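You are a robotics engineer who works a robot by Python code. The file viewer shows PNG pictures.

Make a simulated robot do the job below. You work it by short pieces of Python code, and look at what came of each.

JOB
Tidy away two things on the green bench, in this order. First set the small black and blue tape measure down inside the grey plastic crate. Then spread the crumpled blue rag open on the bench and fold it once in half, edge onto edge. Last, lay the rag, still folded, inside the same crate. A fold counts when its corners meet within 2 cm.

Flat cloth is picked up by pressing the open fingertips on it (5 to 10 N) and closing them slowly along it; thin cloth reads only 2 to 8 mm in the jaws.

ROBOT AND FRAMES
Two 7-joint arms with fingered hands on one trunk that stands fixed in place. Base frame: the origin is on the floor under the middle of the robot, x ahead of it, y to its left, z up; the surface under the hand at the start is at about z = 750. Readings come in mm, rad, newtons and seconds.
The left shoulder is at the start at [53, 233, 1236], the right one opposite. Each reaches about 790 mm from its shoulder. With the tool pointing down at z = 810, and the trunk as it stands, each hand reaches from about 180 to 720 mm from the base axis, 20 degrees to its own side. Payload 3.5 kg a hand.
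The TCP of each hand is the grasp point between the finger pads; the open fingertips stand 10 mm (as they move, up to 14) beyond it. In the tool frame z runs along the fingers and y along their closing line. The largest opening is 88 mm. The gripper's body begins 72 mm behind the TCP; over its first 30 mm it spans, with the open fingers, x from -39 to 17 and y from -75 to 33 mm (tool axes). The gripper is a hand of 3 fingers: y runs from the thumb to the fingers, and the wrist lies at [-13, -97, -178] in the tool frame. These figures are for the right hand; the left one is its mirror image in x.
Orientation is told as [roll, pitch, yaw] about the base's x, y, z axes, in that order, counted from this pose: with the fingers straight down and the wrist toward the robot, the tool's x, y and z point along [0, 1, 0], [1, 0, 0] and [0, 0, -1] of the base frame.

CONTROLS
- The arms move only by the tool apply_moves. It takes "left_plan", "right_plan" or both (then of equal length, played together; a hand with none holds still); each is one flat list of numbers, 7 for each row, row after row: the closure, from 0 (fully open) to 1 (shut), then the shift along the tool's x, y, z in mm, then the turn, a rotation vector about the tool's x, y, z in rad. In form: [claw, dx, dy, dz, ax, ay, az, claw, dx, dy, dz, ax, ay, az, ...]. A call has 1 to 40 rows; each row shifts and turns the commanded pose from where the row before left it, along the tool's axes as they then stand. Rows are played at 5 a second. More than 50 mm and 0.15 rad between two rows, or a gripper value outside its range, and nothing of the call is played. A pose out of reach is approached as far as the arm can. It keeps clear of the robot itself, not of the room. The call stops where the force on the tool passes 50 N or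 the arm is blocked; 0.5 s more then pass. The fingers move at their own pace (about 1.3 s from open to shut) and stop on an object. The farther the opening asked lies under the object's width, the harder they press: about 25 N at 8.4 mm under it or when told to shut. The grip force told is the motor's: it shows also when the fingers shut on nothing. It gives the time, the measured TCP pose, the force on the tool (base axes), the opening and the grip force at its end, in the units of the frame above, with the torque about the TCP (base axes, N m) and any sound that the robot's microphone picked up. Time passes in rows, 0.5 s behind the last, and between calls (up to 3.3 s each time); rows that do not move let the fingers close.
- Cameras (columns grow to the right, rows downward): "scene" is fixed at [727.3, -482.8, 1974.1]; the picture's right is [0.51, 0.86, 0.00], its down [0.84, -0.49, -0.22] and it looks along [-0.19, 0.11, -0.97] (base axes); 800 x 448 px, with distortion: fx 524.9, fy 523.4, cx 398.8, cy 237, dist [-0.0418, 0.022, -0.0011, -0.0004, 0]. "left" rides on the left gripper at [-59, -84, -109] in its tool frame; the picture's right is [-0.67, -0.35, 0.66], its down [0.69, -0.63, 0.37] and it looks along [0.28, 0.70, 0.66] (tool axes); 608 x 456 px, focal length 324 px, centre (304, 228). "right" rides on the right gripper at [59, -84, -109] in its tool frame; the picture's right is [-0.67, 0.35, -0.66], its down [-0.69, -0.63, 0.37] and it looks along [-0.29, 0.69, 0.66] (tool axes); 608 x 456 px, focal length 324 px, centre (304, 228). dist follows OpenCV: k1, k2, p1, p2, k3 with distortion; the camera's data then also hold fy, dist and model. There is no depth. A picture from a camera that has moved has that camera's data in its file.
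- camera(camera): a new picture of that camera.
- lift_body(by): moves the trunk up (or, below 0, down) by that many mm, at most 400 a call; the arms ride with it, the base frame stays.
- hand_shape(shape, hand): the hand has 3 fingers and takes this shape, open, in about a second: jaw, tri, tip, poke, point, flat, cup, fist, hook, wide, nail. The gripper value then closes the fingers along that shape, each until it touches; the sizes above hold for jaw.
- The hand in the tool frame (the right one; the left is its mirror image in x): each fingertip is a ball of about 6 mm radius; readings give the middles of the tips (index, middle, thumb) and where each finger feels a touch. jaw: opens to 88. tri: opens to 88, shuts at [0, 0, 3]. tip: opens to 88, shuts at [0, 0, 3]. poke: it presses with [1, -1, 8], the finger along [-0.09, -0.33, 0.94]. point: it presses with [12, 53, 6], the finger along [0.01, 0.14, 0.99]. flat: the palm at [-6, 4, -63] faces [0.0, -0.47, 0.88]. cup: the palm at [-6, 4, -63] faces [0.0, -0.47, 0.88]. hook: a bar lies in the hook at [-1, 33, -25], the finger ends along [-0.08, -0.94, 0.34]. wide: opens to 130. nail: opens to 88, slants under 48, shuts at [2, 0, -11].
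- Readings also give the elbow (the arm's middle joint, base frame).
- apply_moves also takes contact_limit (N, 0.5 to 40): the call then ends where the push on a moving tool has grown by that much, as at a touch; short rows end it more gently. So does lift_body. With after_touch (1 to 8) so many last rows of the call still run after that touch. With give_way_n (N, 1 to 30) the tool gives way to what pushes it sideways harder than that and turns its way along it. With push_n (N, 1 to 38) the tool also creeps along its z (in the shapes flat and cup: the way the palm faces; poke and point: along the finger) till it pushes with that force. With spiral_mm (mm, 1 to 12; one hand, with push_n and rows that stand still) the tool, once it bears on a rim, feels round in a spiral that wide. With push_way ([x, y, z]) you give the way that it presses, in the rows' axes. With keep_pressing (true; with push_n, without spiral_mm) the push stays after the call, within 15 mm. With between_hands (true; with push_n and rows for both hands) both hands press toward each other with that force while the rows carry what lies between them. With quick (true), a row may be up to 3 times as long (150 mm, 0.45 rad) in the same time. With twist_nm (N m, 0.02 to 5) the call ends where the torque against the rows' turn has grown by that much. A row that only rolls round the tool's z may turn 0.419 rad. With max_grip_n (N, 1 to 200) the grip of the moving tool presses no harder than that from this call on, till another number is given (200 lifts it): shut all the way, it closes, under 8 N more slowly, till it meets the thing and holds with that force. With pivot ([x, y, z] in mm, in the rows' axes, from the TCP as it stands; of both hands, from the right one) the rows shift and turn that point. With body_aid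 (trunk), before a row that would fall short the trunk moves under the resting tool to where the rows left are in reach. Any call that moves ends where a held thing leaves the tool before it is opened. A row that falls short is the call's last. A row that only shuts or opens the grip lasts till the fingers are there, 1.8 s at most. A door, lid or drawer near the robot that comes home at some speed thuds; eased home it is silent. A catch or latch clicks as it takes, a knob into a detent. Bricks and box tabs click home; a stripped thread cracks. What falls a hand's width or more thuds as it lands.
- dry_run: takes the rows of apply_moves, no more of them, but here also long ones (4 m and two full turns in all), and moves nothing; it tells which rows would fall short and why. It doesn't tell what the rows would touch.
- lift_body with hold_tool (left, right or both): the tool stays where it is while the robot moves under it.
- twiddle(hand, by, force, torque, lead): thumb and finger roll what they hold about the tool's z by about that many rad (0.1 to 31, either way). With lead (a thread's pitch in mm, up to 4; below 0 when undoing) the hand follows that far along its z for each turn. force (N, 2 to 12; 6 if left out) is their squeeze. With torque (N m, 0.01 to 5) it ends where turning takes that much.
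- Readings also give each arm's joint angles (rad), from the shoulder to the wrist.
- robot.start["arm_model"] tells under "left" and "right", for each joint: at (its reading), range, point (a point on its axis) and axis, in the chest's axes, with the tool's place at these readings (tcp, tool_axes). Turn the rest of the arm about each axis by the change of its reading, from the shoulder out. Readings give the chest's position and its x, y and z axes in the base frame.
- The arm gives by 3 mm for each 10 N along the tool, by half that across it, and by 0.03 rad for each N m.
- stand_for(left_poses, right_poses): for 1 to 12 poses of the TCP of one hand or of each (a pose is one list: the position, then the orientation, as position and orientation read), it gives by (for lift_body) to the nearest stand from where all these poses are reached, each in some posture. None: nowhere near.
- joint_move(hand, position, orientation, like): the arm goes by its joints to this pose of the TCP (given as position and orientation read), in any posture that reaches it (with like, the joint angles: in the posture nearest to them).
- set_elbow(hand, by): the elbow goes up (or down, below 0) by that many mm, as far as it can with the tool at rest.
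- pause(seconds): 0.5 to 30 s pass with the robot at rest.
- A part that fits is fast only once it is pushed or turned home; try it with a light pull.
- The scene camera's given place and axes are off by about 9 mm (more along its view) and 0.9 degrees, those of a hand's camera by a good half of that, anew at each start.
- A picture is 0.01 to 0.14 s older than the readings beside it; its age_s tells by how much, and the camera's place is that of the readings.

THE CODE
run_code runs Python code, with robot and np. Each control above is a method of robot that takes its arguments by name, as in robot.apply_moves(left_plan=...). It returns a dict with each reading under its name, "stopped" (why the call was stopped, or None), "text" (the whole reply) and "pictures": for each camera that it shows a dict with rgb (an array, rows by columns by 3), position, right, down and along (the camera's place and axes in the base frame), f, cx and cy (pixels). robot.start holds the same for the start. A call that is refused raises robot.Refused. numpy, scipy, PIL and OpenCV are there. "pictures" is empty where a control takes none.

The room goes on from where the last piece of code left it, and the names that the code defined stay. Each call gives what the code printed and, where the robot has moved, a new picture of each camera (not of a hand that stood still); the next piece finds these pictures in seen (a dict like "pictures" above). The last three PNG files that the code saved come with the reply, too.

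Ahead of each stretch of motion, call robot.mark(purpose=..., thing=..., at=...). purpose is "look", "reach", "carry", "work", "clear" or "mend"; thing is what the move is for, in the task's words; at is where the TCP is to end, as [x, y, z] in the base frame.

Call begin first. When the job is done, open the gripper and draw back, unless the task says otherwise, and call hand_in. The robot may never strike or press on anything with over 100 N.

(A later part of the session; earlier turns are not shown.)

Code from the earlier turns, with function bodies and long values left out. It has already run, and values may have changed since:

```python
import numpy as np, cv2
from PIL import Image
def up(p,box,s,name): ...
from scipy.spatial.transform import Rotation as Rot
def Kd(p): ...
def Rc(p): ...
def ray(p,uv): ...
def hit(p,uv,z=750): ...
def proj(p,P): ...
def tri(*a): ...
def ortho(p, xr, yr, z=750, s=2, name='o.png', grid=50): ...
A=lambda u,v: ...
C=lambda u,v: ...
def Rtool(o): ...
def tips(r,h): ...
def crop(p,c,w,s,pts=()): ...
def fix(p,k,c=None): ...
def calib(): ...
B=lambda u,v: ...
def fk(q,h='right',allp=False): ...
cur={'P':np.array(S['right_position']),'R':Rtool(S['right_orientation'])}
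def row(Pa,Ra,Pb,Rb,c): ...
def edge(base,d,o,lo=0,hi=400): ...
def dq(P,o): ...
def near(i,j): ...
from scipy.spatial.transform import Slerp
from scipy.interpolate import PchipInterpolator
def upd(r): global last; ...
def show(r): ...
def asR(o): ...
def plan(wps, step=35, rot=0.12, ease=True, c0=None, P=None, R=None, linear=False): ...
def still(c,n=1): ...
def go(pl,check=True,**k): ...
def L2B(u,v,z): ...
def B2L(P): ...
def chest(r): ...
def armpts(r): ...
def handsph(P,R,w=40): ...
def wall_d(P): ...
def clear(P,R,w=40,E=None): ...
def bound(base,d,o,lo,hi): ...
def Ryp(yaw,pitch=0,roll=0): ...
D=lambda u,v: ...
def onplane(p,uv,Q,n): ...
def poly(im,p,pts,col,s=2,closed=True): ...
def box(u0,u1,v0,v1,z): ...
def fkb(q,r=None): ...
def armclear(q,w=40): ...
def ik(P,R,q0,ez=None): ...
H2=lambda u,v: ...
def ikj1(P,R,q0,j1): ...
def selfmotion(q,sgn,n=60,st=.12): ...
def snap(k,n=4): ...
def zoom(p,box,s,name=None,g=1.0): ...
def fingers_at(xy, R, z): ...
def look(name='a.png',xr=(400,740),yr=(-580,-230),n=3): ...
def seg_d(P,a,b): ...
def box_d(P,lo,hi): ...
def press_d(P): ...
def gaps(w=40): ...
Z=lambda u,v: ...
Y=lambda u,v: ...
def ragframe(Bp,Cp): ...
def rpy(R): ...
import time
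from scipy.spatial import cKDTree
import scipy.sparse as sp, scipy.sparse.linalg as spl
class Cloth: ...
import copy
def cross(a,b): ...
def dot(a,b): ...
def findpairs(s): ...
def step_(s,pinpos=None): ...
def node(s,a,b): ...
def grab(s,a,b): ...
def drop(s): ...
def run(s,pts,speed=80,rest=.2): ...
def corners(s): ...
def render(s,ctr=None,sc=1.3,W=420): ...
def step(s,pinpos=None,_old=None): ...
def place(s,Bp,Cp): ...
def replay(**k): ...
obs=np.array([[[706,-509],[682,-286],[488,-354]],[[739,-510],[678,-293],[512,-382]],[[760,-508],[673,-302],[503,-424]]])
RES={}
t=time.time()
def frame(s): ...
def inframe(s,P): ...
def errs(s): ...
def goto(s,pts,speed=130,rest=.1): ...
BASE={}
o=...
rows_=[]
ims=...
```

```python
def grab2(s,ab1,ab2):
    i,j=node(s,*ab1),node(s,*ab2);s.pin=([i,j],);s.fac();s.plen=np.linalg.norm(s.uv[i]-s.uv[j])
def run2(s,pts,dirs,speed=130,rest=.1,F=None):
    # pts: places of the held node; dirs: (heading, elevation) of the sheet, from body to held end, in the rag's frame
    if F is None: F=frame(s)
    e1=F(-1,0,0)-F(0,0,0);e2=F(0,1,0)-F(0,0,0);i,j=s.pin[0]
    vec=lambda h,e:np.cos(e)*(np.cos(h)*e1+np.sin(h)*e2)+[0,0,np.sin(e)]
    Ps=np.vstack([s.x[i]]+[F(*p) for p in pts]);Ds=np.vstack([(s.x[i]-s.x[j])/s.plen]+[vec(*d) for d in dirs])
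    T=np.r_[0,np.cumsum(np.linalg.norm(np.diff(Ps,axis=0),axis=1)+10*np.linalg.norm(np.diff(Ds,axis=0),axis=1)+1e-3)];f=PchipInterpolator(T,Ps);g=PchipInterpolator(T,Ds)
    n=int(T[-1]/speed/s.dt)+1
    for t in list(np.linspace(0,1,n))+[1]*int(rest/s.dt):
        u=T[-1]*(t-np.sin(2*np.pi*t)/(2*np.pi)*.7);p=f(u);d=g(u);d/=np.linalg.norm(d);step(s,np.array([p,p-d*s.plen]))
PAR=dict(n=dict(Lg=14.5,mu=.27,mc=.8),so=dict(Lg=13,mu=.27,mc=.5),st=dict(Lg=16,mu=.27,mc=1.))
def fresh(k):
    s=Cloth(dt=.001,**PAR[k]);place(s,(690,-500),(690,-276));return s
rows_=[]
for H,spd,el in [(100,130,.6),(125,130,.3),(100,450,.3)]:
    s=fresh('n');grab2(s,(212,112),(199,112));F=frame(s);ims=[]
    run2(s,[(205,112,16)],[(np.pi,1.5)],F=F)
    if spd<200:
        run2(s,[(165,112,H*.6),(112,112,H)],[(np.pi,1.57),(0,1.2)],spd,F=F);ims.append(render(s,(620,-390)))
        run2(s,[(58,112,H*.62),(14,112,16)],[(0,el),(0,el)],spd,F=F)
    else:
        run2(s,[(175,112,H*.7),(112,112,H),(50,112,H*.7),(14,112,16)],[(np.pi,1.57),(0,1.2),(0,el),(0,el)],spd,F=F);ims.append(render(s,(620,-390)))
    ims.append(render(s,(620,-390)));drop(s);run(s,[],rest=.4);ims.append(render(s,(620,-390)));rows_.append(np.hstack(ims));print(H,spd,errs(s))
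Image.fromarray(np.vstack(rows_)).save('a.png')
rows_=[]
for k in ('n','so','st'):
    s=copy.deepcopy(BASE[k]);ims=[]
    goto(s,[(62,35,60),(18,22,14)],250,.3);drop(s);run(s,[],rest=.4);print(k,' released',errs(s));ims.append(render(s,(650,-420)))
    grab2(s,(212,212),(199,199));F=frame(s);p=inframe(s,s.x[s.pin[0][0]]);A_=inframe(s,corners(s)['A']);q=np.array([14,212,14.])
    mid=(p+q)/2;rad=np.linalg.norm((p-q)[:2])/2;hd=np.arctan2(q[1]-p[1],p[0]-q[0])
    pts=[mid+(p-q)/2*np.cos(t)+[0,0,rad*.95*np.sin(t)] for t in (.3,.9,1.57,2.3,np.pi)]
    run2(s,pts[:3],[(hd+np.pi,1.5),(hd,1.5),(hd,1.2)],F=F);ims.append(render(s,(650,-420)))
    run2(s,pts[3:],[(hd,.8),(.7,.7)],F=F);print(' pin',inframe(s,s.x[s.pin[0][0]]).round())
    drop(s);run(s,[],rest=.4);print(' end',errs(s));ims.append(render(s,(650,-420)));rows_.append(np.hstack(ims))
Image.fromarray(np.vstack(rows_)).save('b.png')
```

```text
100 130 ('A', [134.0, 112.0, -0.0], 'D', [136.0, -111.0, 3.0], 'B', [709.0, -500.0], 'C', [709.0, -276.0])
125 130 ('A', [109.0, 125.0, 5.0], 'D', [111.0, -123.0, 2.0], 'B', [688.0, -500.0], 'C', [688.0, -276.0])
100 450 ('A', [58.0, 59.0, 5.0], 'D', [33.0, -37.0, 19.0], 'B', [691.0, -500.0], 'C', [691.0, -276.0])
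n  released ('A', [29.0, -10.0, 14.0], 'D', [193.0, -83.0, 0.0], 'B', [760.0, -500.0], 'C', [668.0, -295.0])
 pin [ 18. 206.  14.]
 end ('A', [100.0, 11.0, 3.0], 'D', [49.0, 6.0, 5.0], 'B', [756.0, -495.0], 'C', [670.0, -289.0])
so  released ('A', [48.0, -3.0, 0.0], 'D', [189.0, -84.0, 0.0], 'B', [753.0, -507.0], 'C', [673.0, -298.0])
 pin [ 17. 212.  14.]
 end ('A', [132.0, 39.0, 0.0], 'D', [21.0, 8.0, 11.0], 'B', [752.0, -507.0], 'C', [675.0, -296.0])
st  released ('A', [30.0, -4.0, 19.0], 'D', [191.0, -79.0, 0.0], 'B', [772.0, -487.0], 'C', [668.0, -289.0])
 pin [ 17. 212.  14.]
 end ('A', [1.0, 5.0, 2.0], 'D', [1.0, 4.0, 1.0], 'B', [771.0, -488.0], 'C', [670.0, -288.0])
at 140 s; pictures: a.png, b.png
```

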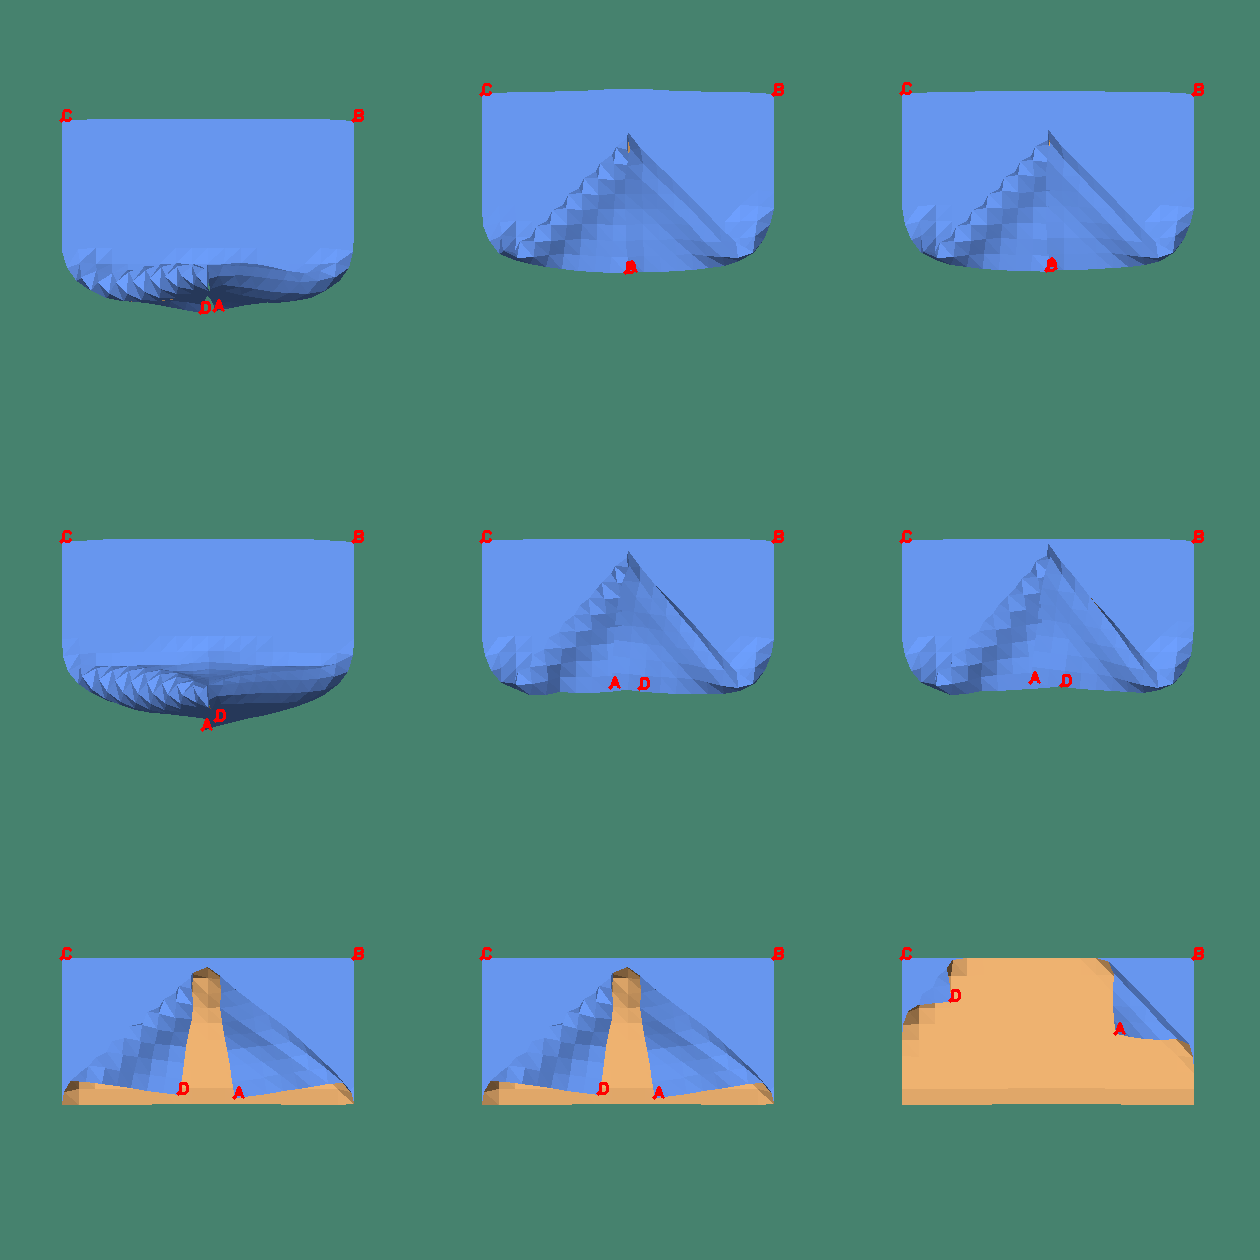

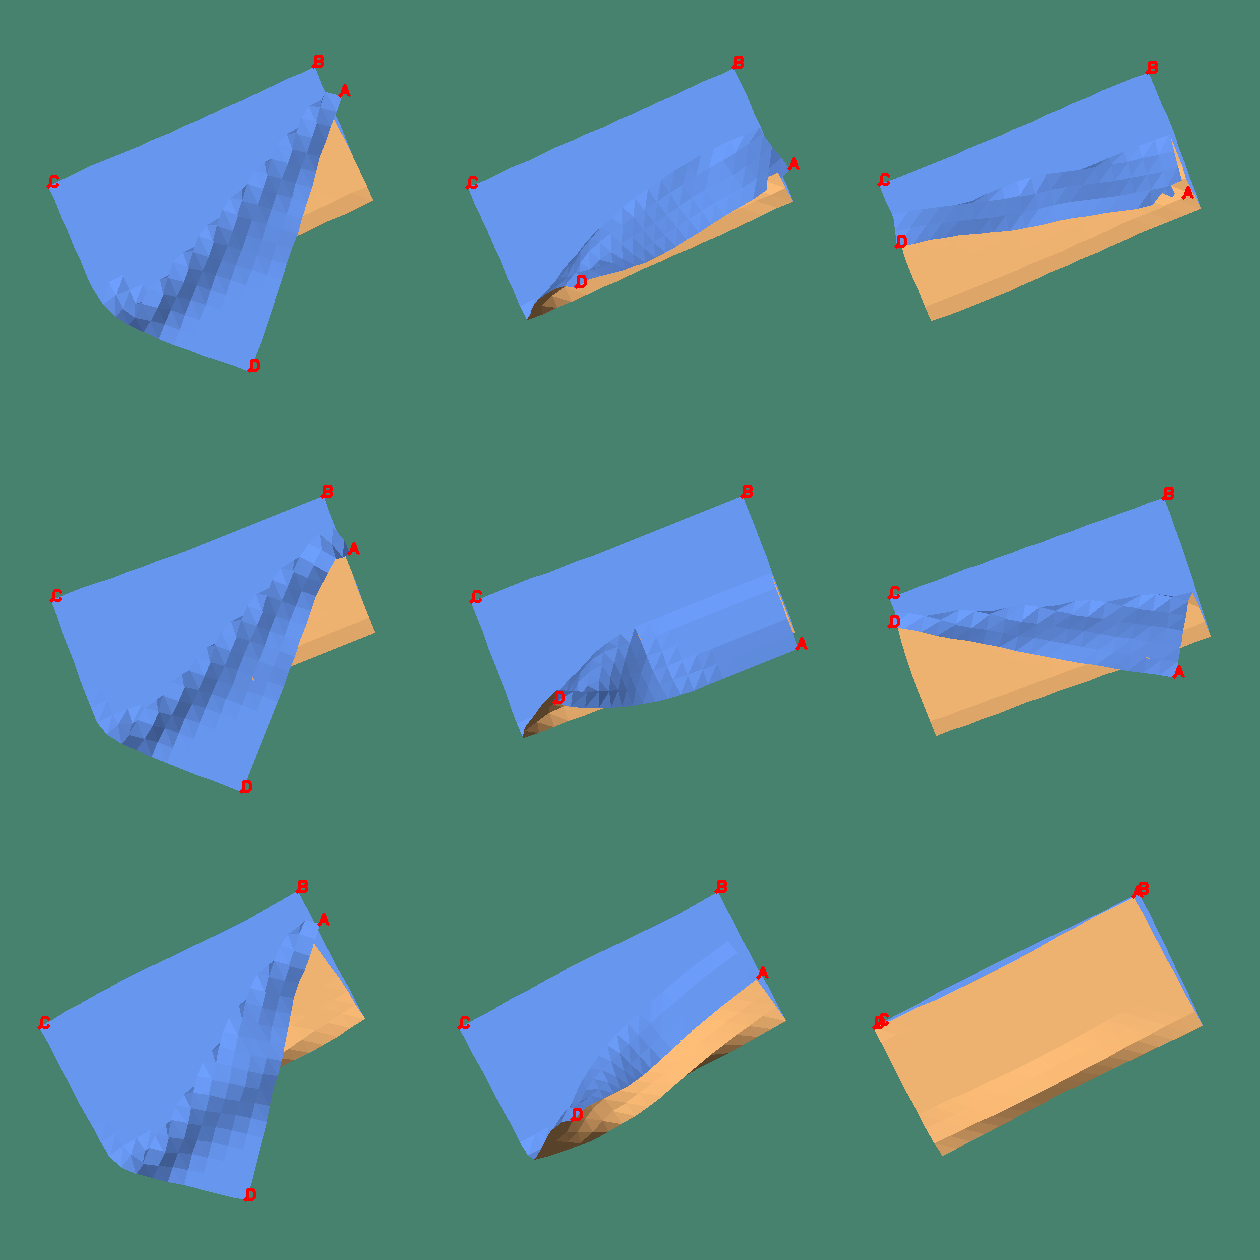

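```python
ZT=752.
def pinch(s,spec,P,R,T=.3):
    idx=[node(s,a,b) for (a,b),_ in spec];s.pin=(idx,);s.loc=np.array([l for _,l in spec],float);s.fac()
    x0=s.x[idx].copy();s.P=np.array(P,float);s.R=R;x1=s.P-[0,0,ZT]+s.loc@R.T;x1[:,2]=np.maximum(x1[:,2],x0[:,2]*(x0[:,2]<4))
    for t in np.linspace(0,1,int(T/s.dt)):
        p=x0+(x1-x0)*t;p[:,2]=x0[:,2]+(x1[:,2]-x0[:,2])*np.sqrt(1-(1-t)**2);step(s,p)
def carry(s,wps,speed=130,rest=.1):
    Ps=np.array([s.P]+[w[0] for w in wps],float);Rs=Rot.from_matrix([s.R]+[w[1] for w in wps])
    T=np.r_[0,np.cumsum(np.linalg.norm(np.diff(Ps,axis=0),axis=1)+15*(Rs[:-1].inv()*Rs[1:]).magnitude()+1e-3)]
    n=int(T[-1]/speed/s.dt)+2;t=np.r_[np.linspace(0,1,n),np.ones(int(rest/s.dt))];u=np.clip(T[-1]*(t-np.sin(2*np.pi*t)/(2*np.pi)*.7),0,T[-1])
    PP=PchipInterpolator(T,Ps)(u);RR=Slerp(T,Rs)(u).as_matrix()
    for p,r_ in zip(PP,RR):
        x=p-[0,0,ZT]+s.loc@r_.T;x[:,2]=np.maximum(x[:,2],0);step(s,x)
    s.P,s.R=PP[-1],RR[-1]
def release(s,T=.4):
    s.pin=None;s.fac()
    for k in range(int(T/s.dt)):
        step(s)
        if k<120: s.v*=.96
specA=[((199,25),(0,0,-8)),((212,12),(-17.6,0,-8)),((187,12),(0,3,9)),((212,37),(0,-3,9))]
def replay2(**k):
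    s=Cloth(dt=.001,**k);place(s,(691,-504),(698,-279));pinch(s,specA,[492,-469,761],Ryp(-.76,0));out=[];ims=[]
    for w in ([([503,-470,792],Ryp(-.68,0)),([540,-473,824],Ryp(-.42,.08)),([585,-477,830],Ryp(-.1,.17)),([627.4,-479,807],Ryp(.18,.25))],
              [([655,-484,790],Ryp(.38,.3)),([673.6,-488.6,771],Ryp(.55,.3))],
              [([657,-499,802],Ryp(.47,.22)),([633,-512,833],Ryp(.3,.1)),([628,-514,855],Ryp(.27,.085))]):
        carry(s,w,120,.1);c=corners(s);out.append([c[k][:2] for k in 'BCD']);ims.append(render(s,(620,-420)))
    return s,np.array(out),ims
RES={};t=time.time()
for k in [dict(Lg=12,mu=.27,mc=.5),dict(Lg=13.5,mu=.27,mc=.8),dict(Lg=15,mu=.27,mc=.8),dict(Lg=15,mu=.27,mc=.3),dict(Lg=12,mu=.27,mc=.8,shear=.06),dict(Lg=17,mu=.27,mc=.8,shear=.005),dict(Lg=20,mu=.27,mc=.6,shear=.001),dict(Lg=12,mu=.22,mc=.8)]:
    s,o,ims=replay2(**k);e=o-obs;RES[str(k)]=(s,ims)
    print(k,round(float(np.sqrt((e**2).mean())),1),e.astype(int).tolist(),round(time.time()-t))
Image.fromarray(np.vstack([np.hstack(RES[k][1]) for k in [list(RES)[i] for i in (1,2,5,6)]])).resize((945,1260)).save('a.png')
```

```text
{'Lg': 12, 'mu': 0.27, 'mc': 0.5} 10.0 [[[2, 7], [-1, 7], [0, -13]], [[-15, 9], [0, 11], [-4, -14]], [[3, 17], [-11, 11], [0, -15]]] 13
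{'Lg': 13.5, 'mu': 0.27, 'mc': 0.8} 10.3 [[[1, 7], [0, 7], [0, -13]], [[-16, 10], [2, 14], [-4, -13]], [[1, 18], [-9, 14], [0, -12]]] 25
{'Lg': 15, 'mu': 0.27, 'mc': 0.8} 12.9 [[[11, 11], [-2, 9], [-2, -17]], [[-2, 19], [-2, 17], [-6, -18]], [[1, 24], [-11, 19], [1, -10]]] 37
{'Lg': 15, 'mu': 0.27, 'mc': 0.3} 12.8 [[[11, 11], [-2, 9], [-2, -17]], [[-5, 18], [-1, 18], [-6, -18]], [[1, 24], [-11, 19], [1, -10]]] 49
{'Lg': 12, 'mu': 0.27, 'mc': 0.8, 'shear': 0.06} 16.5 [[[13, 10], [-9, 7], [-10, -27]], [[0, 20], [-12, 15], [-13, -29]], [[7, 26], [-19, 13], [-3, -20]]] 61
{'Lg': 17, 'mu': 0.27, 'mc': 0.8, 'shear': 0.005} 12.2 [[[-13, 5], [1, 5], [3, -9]], [[-25, 12], [5, 17], [2, -4]], [[-16, 18], [-5, 21], [8, 0]]] 73
{'Lg': 20, 'mu': 0.27, 'mc': 0.6, 'shear': 0.001} 19.8 [[[-20, 5], [8, 5], [29, -5]], [[-25, 8], [8, 11], [22, 2]], [[-45, 6], [6, 20], [36, 16]]] 85
{'Lg': 12, 'mu': 0.22, 'mc': 0.8} 26.0 [[[48, 28], [-17, 10], [-15, -34]], [[28, 37], [-17, 17], [-15, -35]], [[17, 37], [-22, 16], [-9, -18]]] 95
at 140 s; pictures: a.png
```

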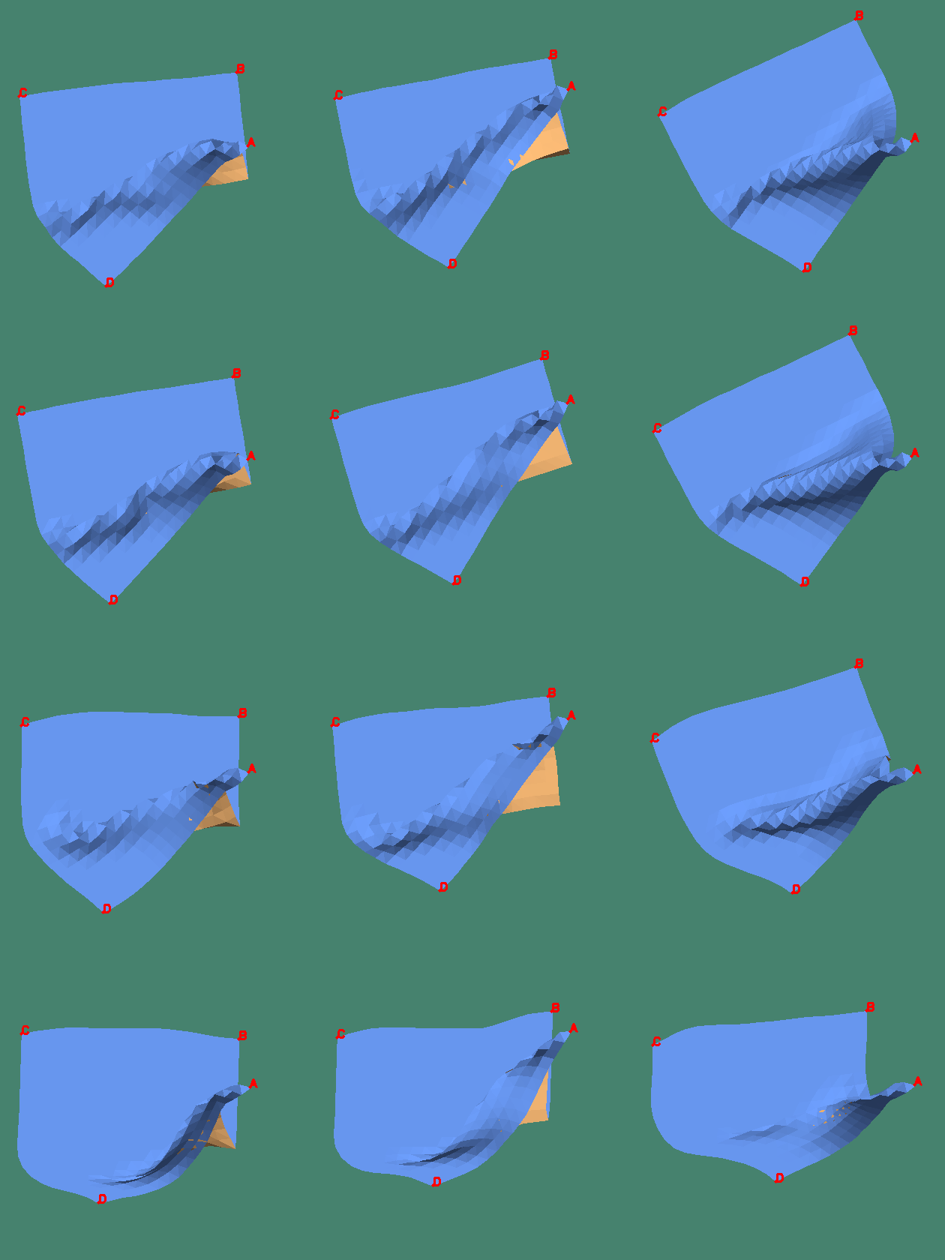

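```python
PAR=dict(so=dict(Lg=12,mu=.27,mc=.5),n=dict(Lg=13.5,mu=.27,mc=.8),st=dict(Lg=15,mu=.27,mc=.8))
BASE={k:RES[str(v)][0] for k,v in PAR.items()}
def fr(s): return ragframe(s.x[0,:2],s.x[s.N-1,:2])
def rel(s,w):
    F,th=fr(s);return [(F(a,b,z),Ryp(th+y,p,*r)) for a,b,z,y,p,*r in w]
cands=[[(70,36,818,.1,.25),(34,24,775,.3,.35)],[(62,36,822,.3,.4),(18,26,778,.8,.6)],[(62,36,822,.1,.5),(18,26,778,.2,.9)],[(55,50,826,.3,.4),(-5,45,785,.6,.6),(26,22,775,.4,.5)]]
rows_=[];S1={};t=time.time()
for k in ('so','st'):
    ims=[]
    for ci,w in enumerate(cands):
        s=copy.deepcopy(BASE[k]);carry(s,rel(s,w),200,.15);p=inframe(s,s.P).round();release(s);S1[k,ci]=s;print(k,ci,p,errs(s),round(time.time()-t));ims.append(render(s,(650,-420),1.1,340))
    rows_.append(np.hstack(ims))
Image.fromarray(np.vstack(rows_)).save('a.png')
```

```text
so 0 [ 37.  25. 775.] ('A', [47.0, -0.0, 2.0], 'D', [188.0, -83.0, 0.0], 'B', [767.0, -488.0], 'C', [661.0, -291.0]) 4
so 1 [ 24.  27. 778.] ('A', [4.0, -3.0, 0.0], 'D', [183.0, -94.0, 0.0], 'B', [770.0, -487.0], 'C', [660.0, -292.0]) 8
so 2 [ 22.  26. 778.] ('A', [6.0, -2.0, 5.0], 'D', [179.0, -88.0, 0.0], 'B', [769.0, -488.0], 'C', [661.0, -291.0]) 12
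so 3 [ 30.  23. 775.] ('A', [57.0, 6.0, 2.0], 'D', [172.0, -83.0, 0.0], 'B', [769.0, -488.0], 'C', [662.0, -291.0]) 17
st 0 [ 39.  25. 775.] ('A', [42.0, -22.0, 18.0], 'D', [193.0, -88.0, 0.0], 'B', [767.0, -480.0], 'C', [661.0, -282.0]) 21
st 1 [ 29.  25. 778.] ('A', [13.0, -11.0, 0.0], 'D', [187.0, -95.0, 0.0], 'B', [771.0, -475.0], 'C', [659.0, -282.0]) 25
st 2 [ 26.  26. 778.] ('A', [14.0, -12.0, 0.0], 'D', [187.0, -94.0, 0.0], 'B', [769.0, -478.0], 'C', [661.0, -282.0]) 30
st 3 [ 32.  22. 775.] ('A', [56.0, 9.0, 8.0], 'D', [173.0, -104.0, 0.0], 'B', [767.0, -478.0], 'C', [658.0, -282.0]) 35
at 140 s; pictures: a.png
```

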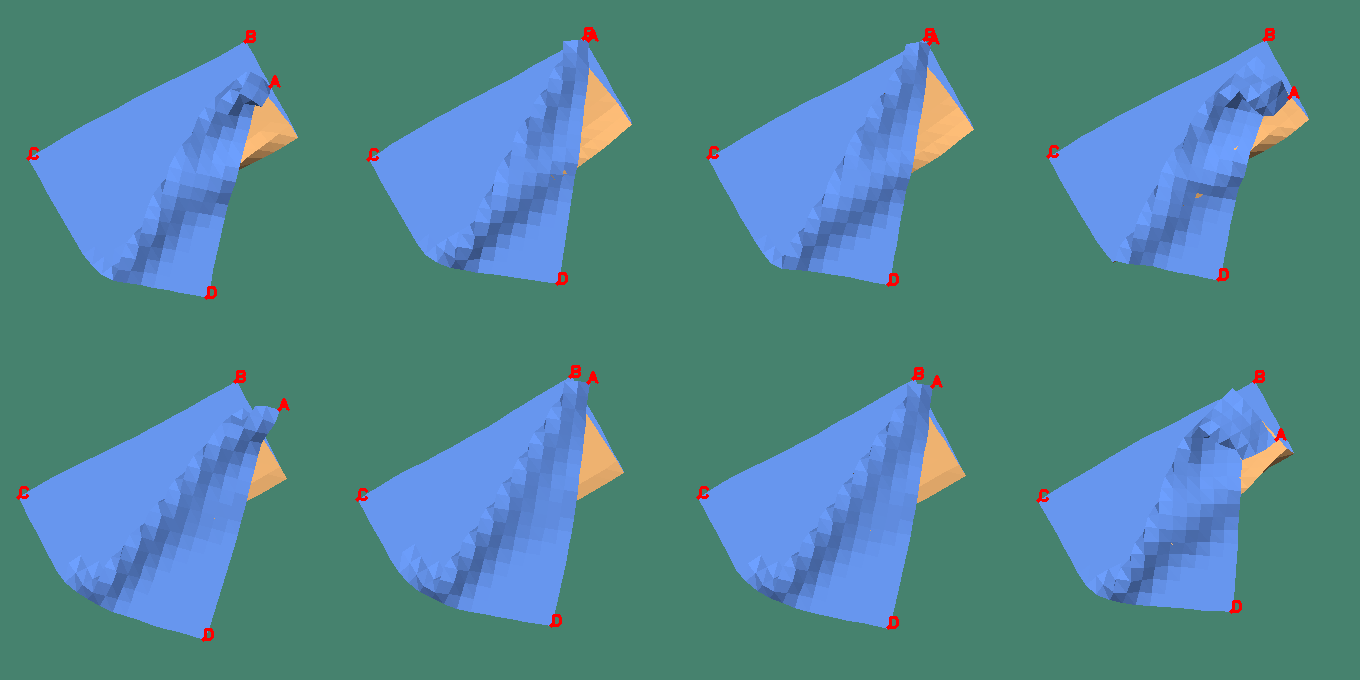

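```python
w1=[(64,36,821,.3,.35),(24,25,777,.6,.5)]
S1={}
for k in PAR:
    s=copy.deepcopy(BASE[k]);carry(s,rel(s,w1),200,.15);release(s);print(k,errs(s));S1[k]=s
def pinchD(s,kind):
    i0,i1=node(s,224,224),node(s,199,199);d=s.x[i1]-s.x[i0];hd=np.arctan2(d[1],d[0])
    if kind==0:   # thumb on the tip, fingers inside
        P=(s.x[node(s,199,212)]+s.x[node(s,212,199)])/2;R=Ryp(hd,0)
        sg=np.sign((s.x[node(s,199,212)]-P)@R[:,0])
        spec=[((199,212),(8.8*sg,0,-7)),((212,199),(-8.8*sg,0,-7)),((199,199),(0,1.5,1.7)),((212,212),(0,-1.5,1.7))]
    else:         # closing line along the left edge, thumb on the near edge
        d=s.x[node(s,187,212)]-s.x[node(s,212,212)];hd=np.arctan2(d[1],d[0]);R=Ryp(hd,0);P=(s.x[node(s,199,212)]+s.x[node(s,199,199)])/2
        spec=[((199,212),(6.2,0,-8)),((199,199),(-6.2,0,-8)),((187,212),(6.2,2,4)),((212,212),(6.2,-2,4)),((187,199),(-6.2,2,4)),((212,199),(-6.2,-2,4))]
    pinch(s,spec,[P[0],P[1],761],R,.2);return hd-fr(s)[1]
S2={}
for k in PAR:
    s=copy.deepcopy(S1[k]);hd=pinchD(s,0);S2[k]=s;print(k,inframe(s,s.P).round(),round(hd,2))
def score(s):
    c=corners(s);return np.linalg.norm(c['A']-c['B']),np.linalg.norm(c['D']-c['C'])
def tryD(w,spd=160,ks=PAR,ims=None):
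    o=[]
    for k in ks:
        s=copy.deepcopy(S2[k]);carry(s,rel(s,w),spd,.1)
        if ims is not None: ims.append(render(s,(670,-420),1.,260))
        release(s,.35);o.append(s)
        if ims is not None: ims.append(render(s,(670,-420),1.,260))
    return o
cands=[[(150,140,800,.4,.2),(100,165,845,.5,.5),(45,190,815,.6,.8),(10,205,780,.6,.9)],
       [(140,130,790,.4,.3),(80,145,820,.5,.7),(20,170,810,.6,1.0),(10,205,778,.6,1.0)],
       [(150,150,780,.4,.3),(90,180,790,.5,.7),(40,200,785,.6,1.0),(10,205,778,.6,1.0)],
       [(150,140,810,.4,.3),(100,170,860,.5,.7),(35,185,835,.6,1.0),(10,205,778,.6,1.0)]]
rows_=[];t=time.time()
for w in cands:
    ims=[];o=tryD(w,ims=ims);rows_.append(np.hstack(ims));print([np.round(score(s)).tolist() for s in o],round(time.time()-t))
Image.fromarray(np.vstack(rows_)).save('a.png')
```

```text
so ('A', [13.0, -3.0, 0.0], 'D', [184.0, -87.0, 0.0], 'B', [770.0, -487.0], 'C', [660.0, -291.0])
n ('A', [13.0, -3.0, 1.0], 'D', [188.0, -90.0, 0.0], 'B', [767.0, -486.0], 'C', [662.0, -288.0])
st ('A', [20.0, -14.0, 0.0], 'D', [189.0, -93.0, 0.0], 'B', [770.0, -477.0], 'C', [660.0, -282.0])
so [157. 139. 761.] 0.06
n [161. 137. 761.] 0.07
st [163. 133. 761.] 0.02
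[[101.0, 27.0], [89.0, 12.0], [129.0, 19.0]] 30
[[27.0, 22.0], [27.0, 18.0], [76.0, 56.0]] 59
[[87.0, 13.0], [12.0, 11.0], [27.0, 20.0]] 85
[[39.0, 24.0], [80.0, 19.0], [132.0, 17.0]] 112
at 140 s; pictures: a.png
```

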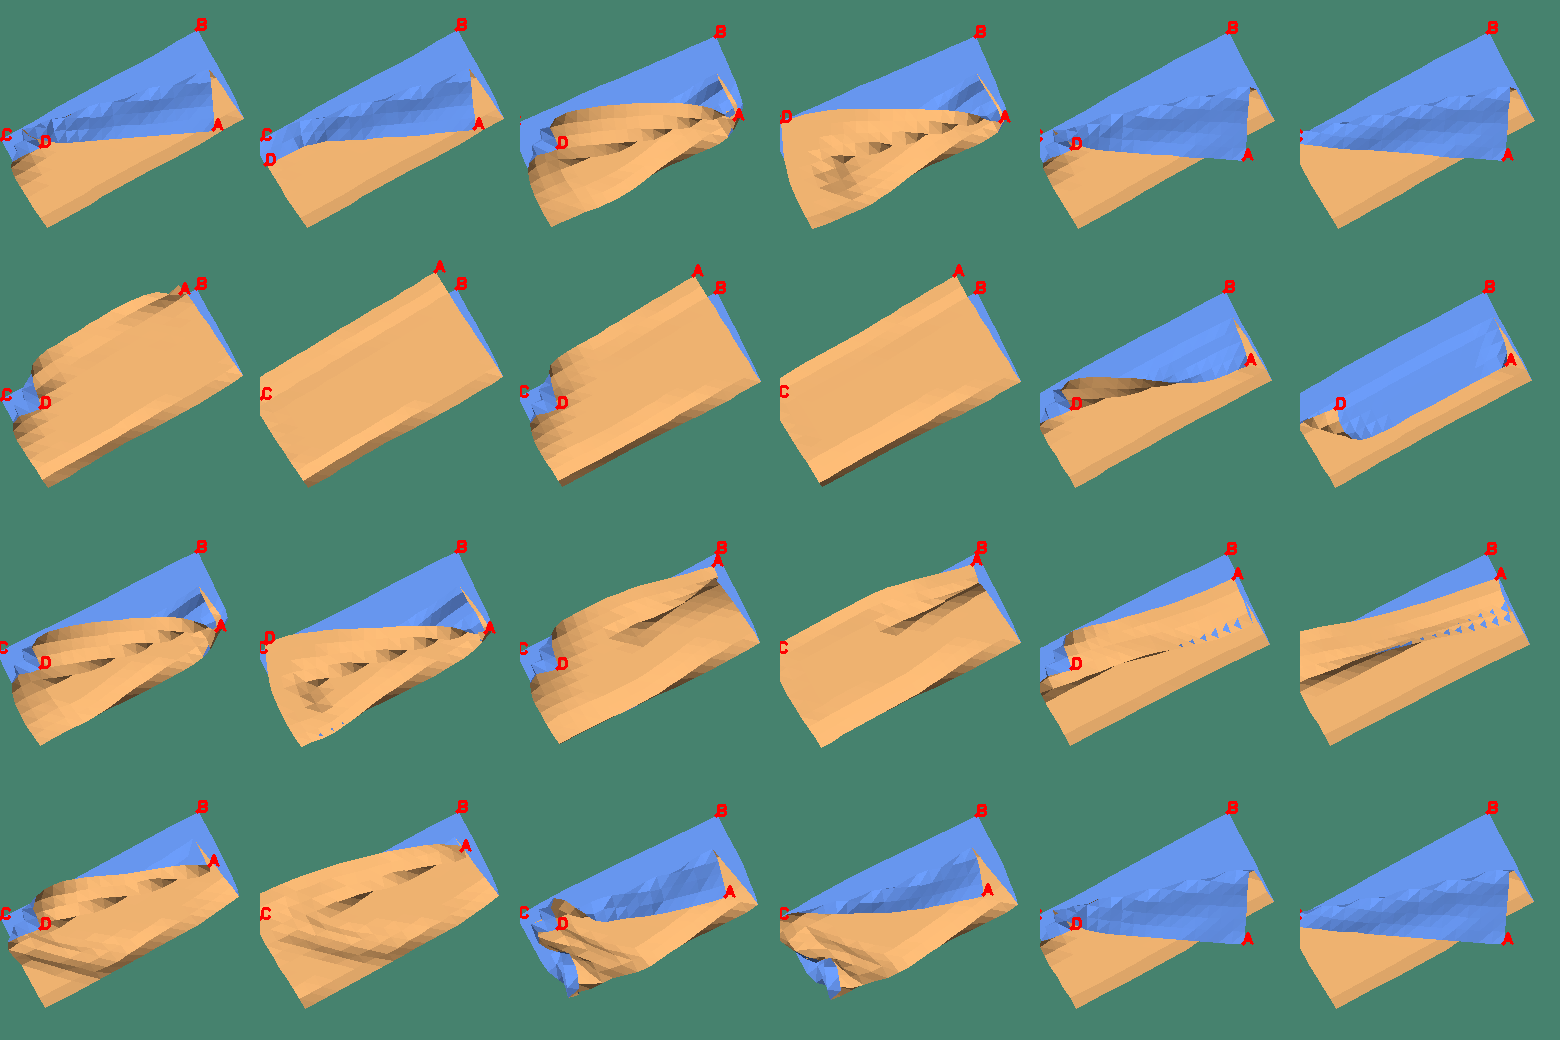

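```python
def flat(s):
    F,_=fr(s);q=np.array([inframe(s,p) for p in s.x]);ideal=np.c_[np.minimum(s.uv[:,0],224-s.uv[:,0]),s.uv[:,1]]
    return np.sqrt(((q[:,:2]-ideal)**2).sum(1).mean())
def summ(s): c=corners(s);return (inframe(s,c['A'])[:2].round().astype(int).tolist(),(inframe(s,c['D'])[:2]-[0,224]).round().astype(int).tolist(),round(float(flat(s))))
cands=[[(135,122,785,.2,.3),(75,125,812,.3,.8),(20,155,805,.5,1.0),(22,200,778,.6,1.0)],
       [(135,125,780,.2,.4),(75,135,798,.3,.9),(25,165,795,.5,1.0),(22,200,778,.6,1.0)],
       [(135,115,790,.1,.3),(70,110,815,.1,.8),(10,140,810,.4,1.0),(20,200,778,.6,1.0)],
       [(140,130,790,.4,.3),(80,145,820,.5,.7),(20,170,810,.6,1.0),(22,200,778,.6,1.0)],
       [(135,122,785,.2,.2),(75,125,812,.3,.5),(20,155,805,.5,.6),(22,200,778,.6,.6)]]
rows_=[];t=time.time()
for w in cands:
    ims=[];o=tryD(w,ims=ims);rows_.append(np.hstack(ims));print([summ(s) for s in o],round(time.time()-t))
Image.fromarray(np.vstack(rows_)).save('a.png')
```

```text
[([20, 21], [-7, 9], 13), ([-25, 4], [-24, 4], 18), ([-25, 3], [-24, 3], 18)] 20
[([38, 13], [-9, 2], 11), ([-24, 11], [-5, 10], 12), ([70, 13], [49, 9], 22)] 38
[([-25, 4], [-24, 4], 18), ([-24, 2], [-24, 2], 18), ([-25, -1], [-24, -1], 18)] 60
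[([20, 20], [-6, 9], 13), ([-25, 13], [-5, 12], 14), ([75, 5], [75, 5], 26)] 82
[([-25, 9], [-15, 9], 16), ([40, 7], [-24, -9], 16), ([-25, 4], [-24, 4], 18)] 104
at 140 s; pictures: a.png
```

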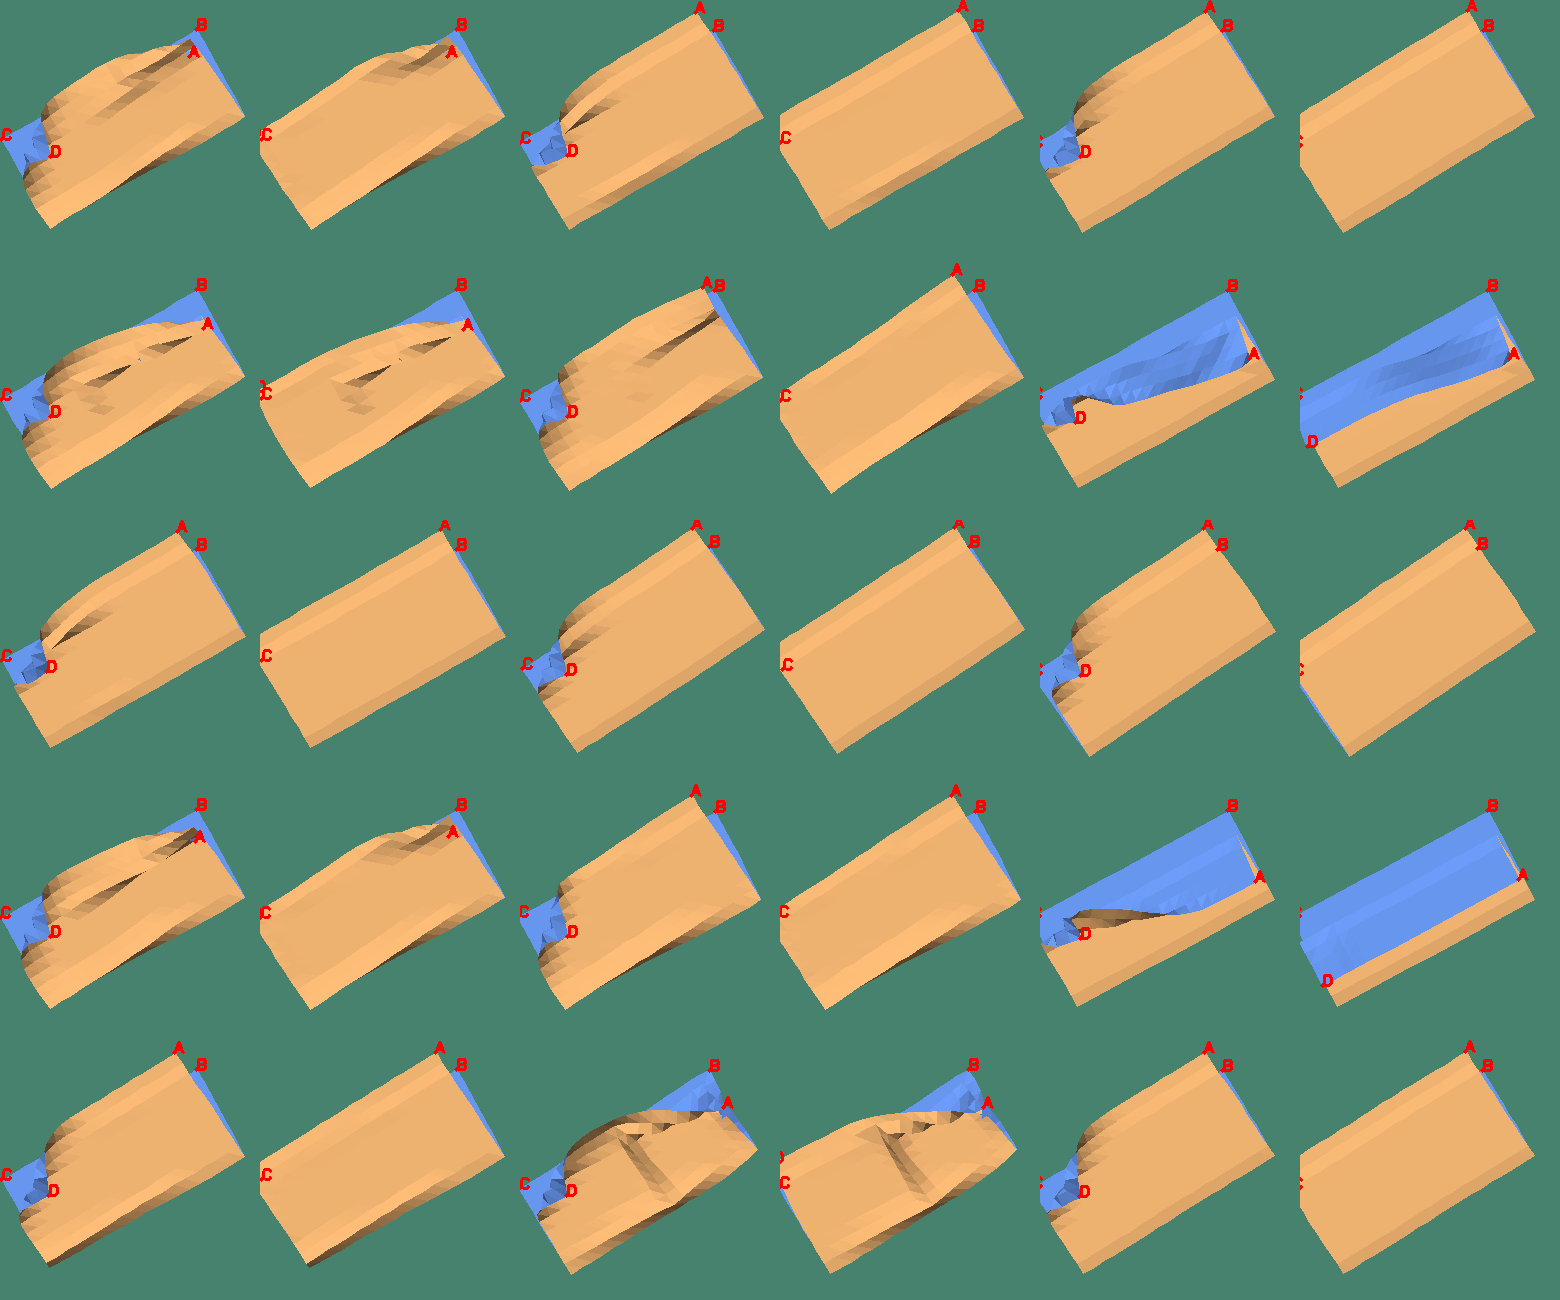

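```python
def crease(s):
    q=np.array([inframe(s,p) for p in s.x]);k=s.uv[:,0]<165
    return [round(float(q[k&(abs(s.uv[:,1]-b)<7),0].max())) for b in (0,50,100)]
t=time.time();B2={}
for nm,k in dict(a=dict(N=19,Lg=13.5,mu=.27,mc=.8),b=dict(N=18,Lg=13.5,mu=.27,mc=.8),c=dict(N=23,Lg=13,mu=.27,mc=.6)).items():
    s,o,_=replay2(**k);B2[nm]=s;print(nm,(o-obs).astype(int).tolist(),'apex',inframe(s,s.P).round(),crease(s))
    for w in ([(64,36,821,.3,.35),(28,25,777,.6,.5)],[(100,40,835,.1,.2),(64,34,810,.3,.35),(32,25,776,.6,.5)],[(100,40,826,.1,.2),(66,34,800,.3,.35),(36,25,775,.6,.5)]):
        u=copy.deepcopy(s);carry(u,rel(u,w),200,.15);p=inframe(u,u.P).round();c0=crease(u);release(u);print('   ',p,c0,crease(u),errs(u),round(time.time()-t))
```

```text
a [[[1, 7], [0, 7], [0, -13]], [[-16, 10], [2, 14], [-4, -13]], [[1, 18], [-9, 14], [0, -12]]] apex [131.  37. 855.] [125, 113, 114]
    [ 32.  26. 777.] [97, 100, 98] [97, 101, 98] ('A', [19.0, -5.0, 2.0], 'D', [190.0, -88.0, 0.0], 'B', [766.0, -487.0], 'C', [662.0, -288.0]) 12
    [ 36.  26. 776.] [99, 99, 101] [99, 100, 102] ('A', [24.0, -6.0, 0.0], 'D', [191.0, -86.0, 0.0], 'B', [766.0, -487.0], 'C', [662.0, -288.0]) 16
    [ 42.  26. 775.] [100, 102, 110] [100, 104, 110] ('A', [29.0, -5.0, 0.0], 'D', [194.0, -82.0, 0.0], 'B', [768.0, -486.0], 'C', [662.0, -288.0]) 20
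b [[[-2, 6], [0, 6], [1, -15]], [[-11, 13], [0, 14], [-3, -17]], [[0, 15], [-11, 11], [2, -18]]] apex [128.  38. 855.] [123, 110, 111]
    [ 32.  26. 777.] [92, 91, 97] [92, 91, 99] ('A', [26.0, -11.0, 12.0], 'D', [187.0, -91.0, 0.0], 'B', [764.0, -490.0], 'C', [660.0, -291.0]) 32
    [ 44.  25. 776.] [105, 105, 106] [105, 106, 106] ('A', [29.0, -12.0, 0.0], 'D', [193.0, -84.0, 0.0], 'B', [770.0, -484.0], 'C', [659.0, -290.0]) 35
    [ 45.  26. 775.] [105, 105, 106] [105, 106, 106] ('A', [30.0, -12.0, 0.0], 'D', [194.0, -84.0, 0.0], 'B', [768.0, -486.0], 'C', [660.0, -290.0]) 39
c [[[-5, 7], [2, 7], [2, -16]], [[-32, 10], [4, 16], [0, -10]], [[-14, 13], [-8, 16], [3, -13]]] apex [117.  25. 855.] [115, 109, 99]
    [ 31.  25. 777.] [101, 102, 100] [101, 102, 101] ('A', [11.0, -8.0, 0.0], 'D', [187.0, -98.0, 0.0], 'B', [749.0, -493.0], 'C', [664.0, -286.0]) 58
    [ 34.  25. 776.] [102, 102, 100] [101, 102, 100] ('A', [15.0, -12.0, 0.0], 'D', [188.0, -97.0, 0.0], 'B', [748.0, -493.0], 'C', [664.0, -286.0]) 63
    [ 38.  25. 775.] [102, 101, 100] [102, 102, 100] ('A', [27.0, -22.0, 0.0], 'D', [191.0, -94.0, 0.0], 'B', [748.0, -493.0], 'C', [664.0, -286.0]) 68
at 140 s; pictures: none, as the robot has not moved
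```

```python
F,th=ragframe((760,-508),(673,-302));print(th,cur['P'])
w1=[(100,41,835,0,.15,-.08),(66,33,808,.22,.28,-.2),(37,25,777,.5,.35,-.33)]
wps=[(F(a,b,z),Ryp(th+y,p,ro),1) for a,b,z,y,p,ro in w1]
pl=plan(wps,step=30,rot=.14,ease=False);print(len(pl)/7,gaps(5),robot.dry_run(right_plan=pl)['text'])
print(np.linalg.norm(handsph(*plan.poses[-1])[0][0]-[180,-235,900]))
ims=[]
for nm,s in B2.items():
    u=copy.deepcopy(s);carry(u,rel(u,w1),170,.15);p=inframe(u,u.P).round();release(u);print('   ',p,crease(u),errs(u));ims.append(render(u,(670,-420),1.,280))
    pinchD(u,0);carry(u,rel(u,[(135,115,790,.1,.3),(72,110,815,.1,.6),(25,140,805,.4,.7),(30,195,778,.6,.7)]),160,.1);release(u);print(summ(u));ims.append(render(u,(670,-420),1.,280))
Image.fromarray(np.hstack(ims)).save('a.png')
```

```text
0.3996070439396113 [ 628.  -514.2  854.9]
6.0 [52, 51, 52, 54, 57, 59] every row is in reach
right fingertips at the last pose, as now bent (base frame): [[716.0, -496.0, 772.0], [729.0, -501.0, 774.0], [716.0, -501.0, 776.0]]
551.9070486444706
    [ 41.  26. 777.] [99, 98, 106] ('A', [31.0, -9.0, 0.0], 'D', [192.0, -85.0, 0.0], 'B', [766.0, -487.0], 'C', [662.0, -288.0])
([1, 3], [-7, 3], 8)
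    [ 46.  26. 777.] [105, 106, 106] ('A', [30.0, -12.0, -0.0], 'D', [193.0, -84.0, 0.0], 'B', [768.0, -487.0], 'C', [660.0, -290.0])
([-13, 1], [-13, 1], 9)
    [ 38.  25. 777.] [102, 102, 100] ('A', [24.0, -22.0, 0.0], 'D', [189.0, -96.0, 0.0], 'B', [748.0, -494.0], 'C', [664.0, -286.0])
([-20, -3], [-20, -3], 15)
at 145 s; pictures: scene, a.png
```

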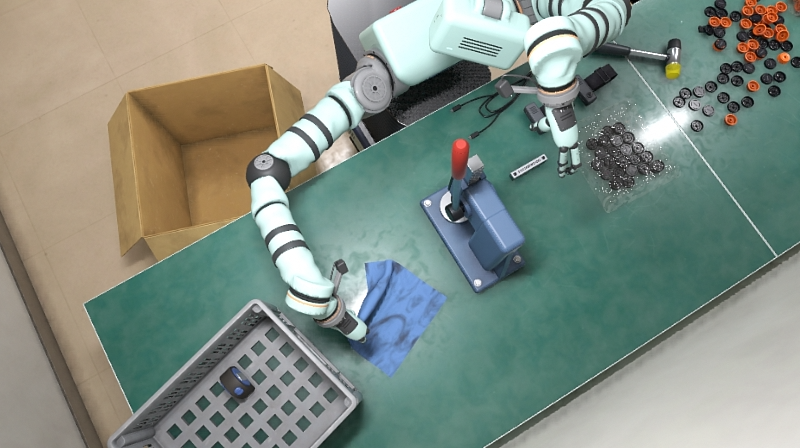

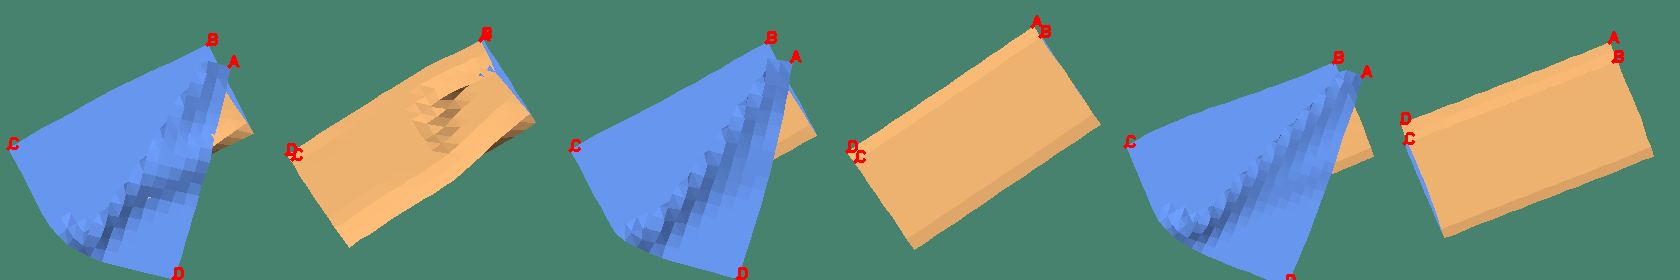

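```python
w1=[(102,41,833,0,.15,-.08),(69,33,805,.22,.28,-.18),(41,26,777,.5,.35,-.28)]
robot.mark(purpose='work',thing='blue rag',at=list(F(41,26,777)))
pl=plan([(F(a,b,z),Ryp(th+y,p,ro),1) for a,b,z,y,p,ro in w1],step=30,rot=.14,ease=False)
r=go(pl)
s18=look(xr=(480,820),yr=(-600,-270));h18=snap('right');ortho(h18,(540,800),(-600,-340),z=756,s=4,name='b.png',grid=20)
```

```text
t 148.1 stopped None P [713.9, -501.3, 775.5] o [-0.287, 0.349, 0.9] F [1.0, 0.2, -0.1] w 5.3 g 14.2 elbow [383.8, -458.7, 911.5]
   right joints allow a turn about the tool's z of: [2.793, -0.175]
at 153 s; pictures: scene, right, a.png, b.png
```

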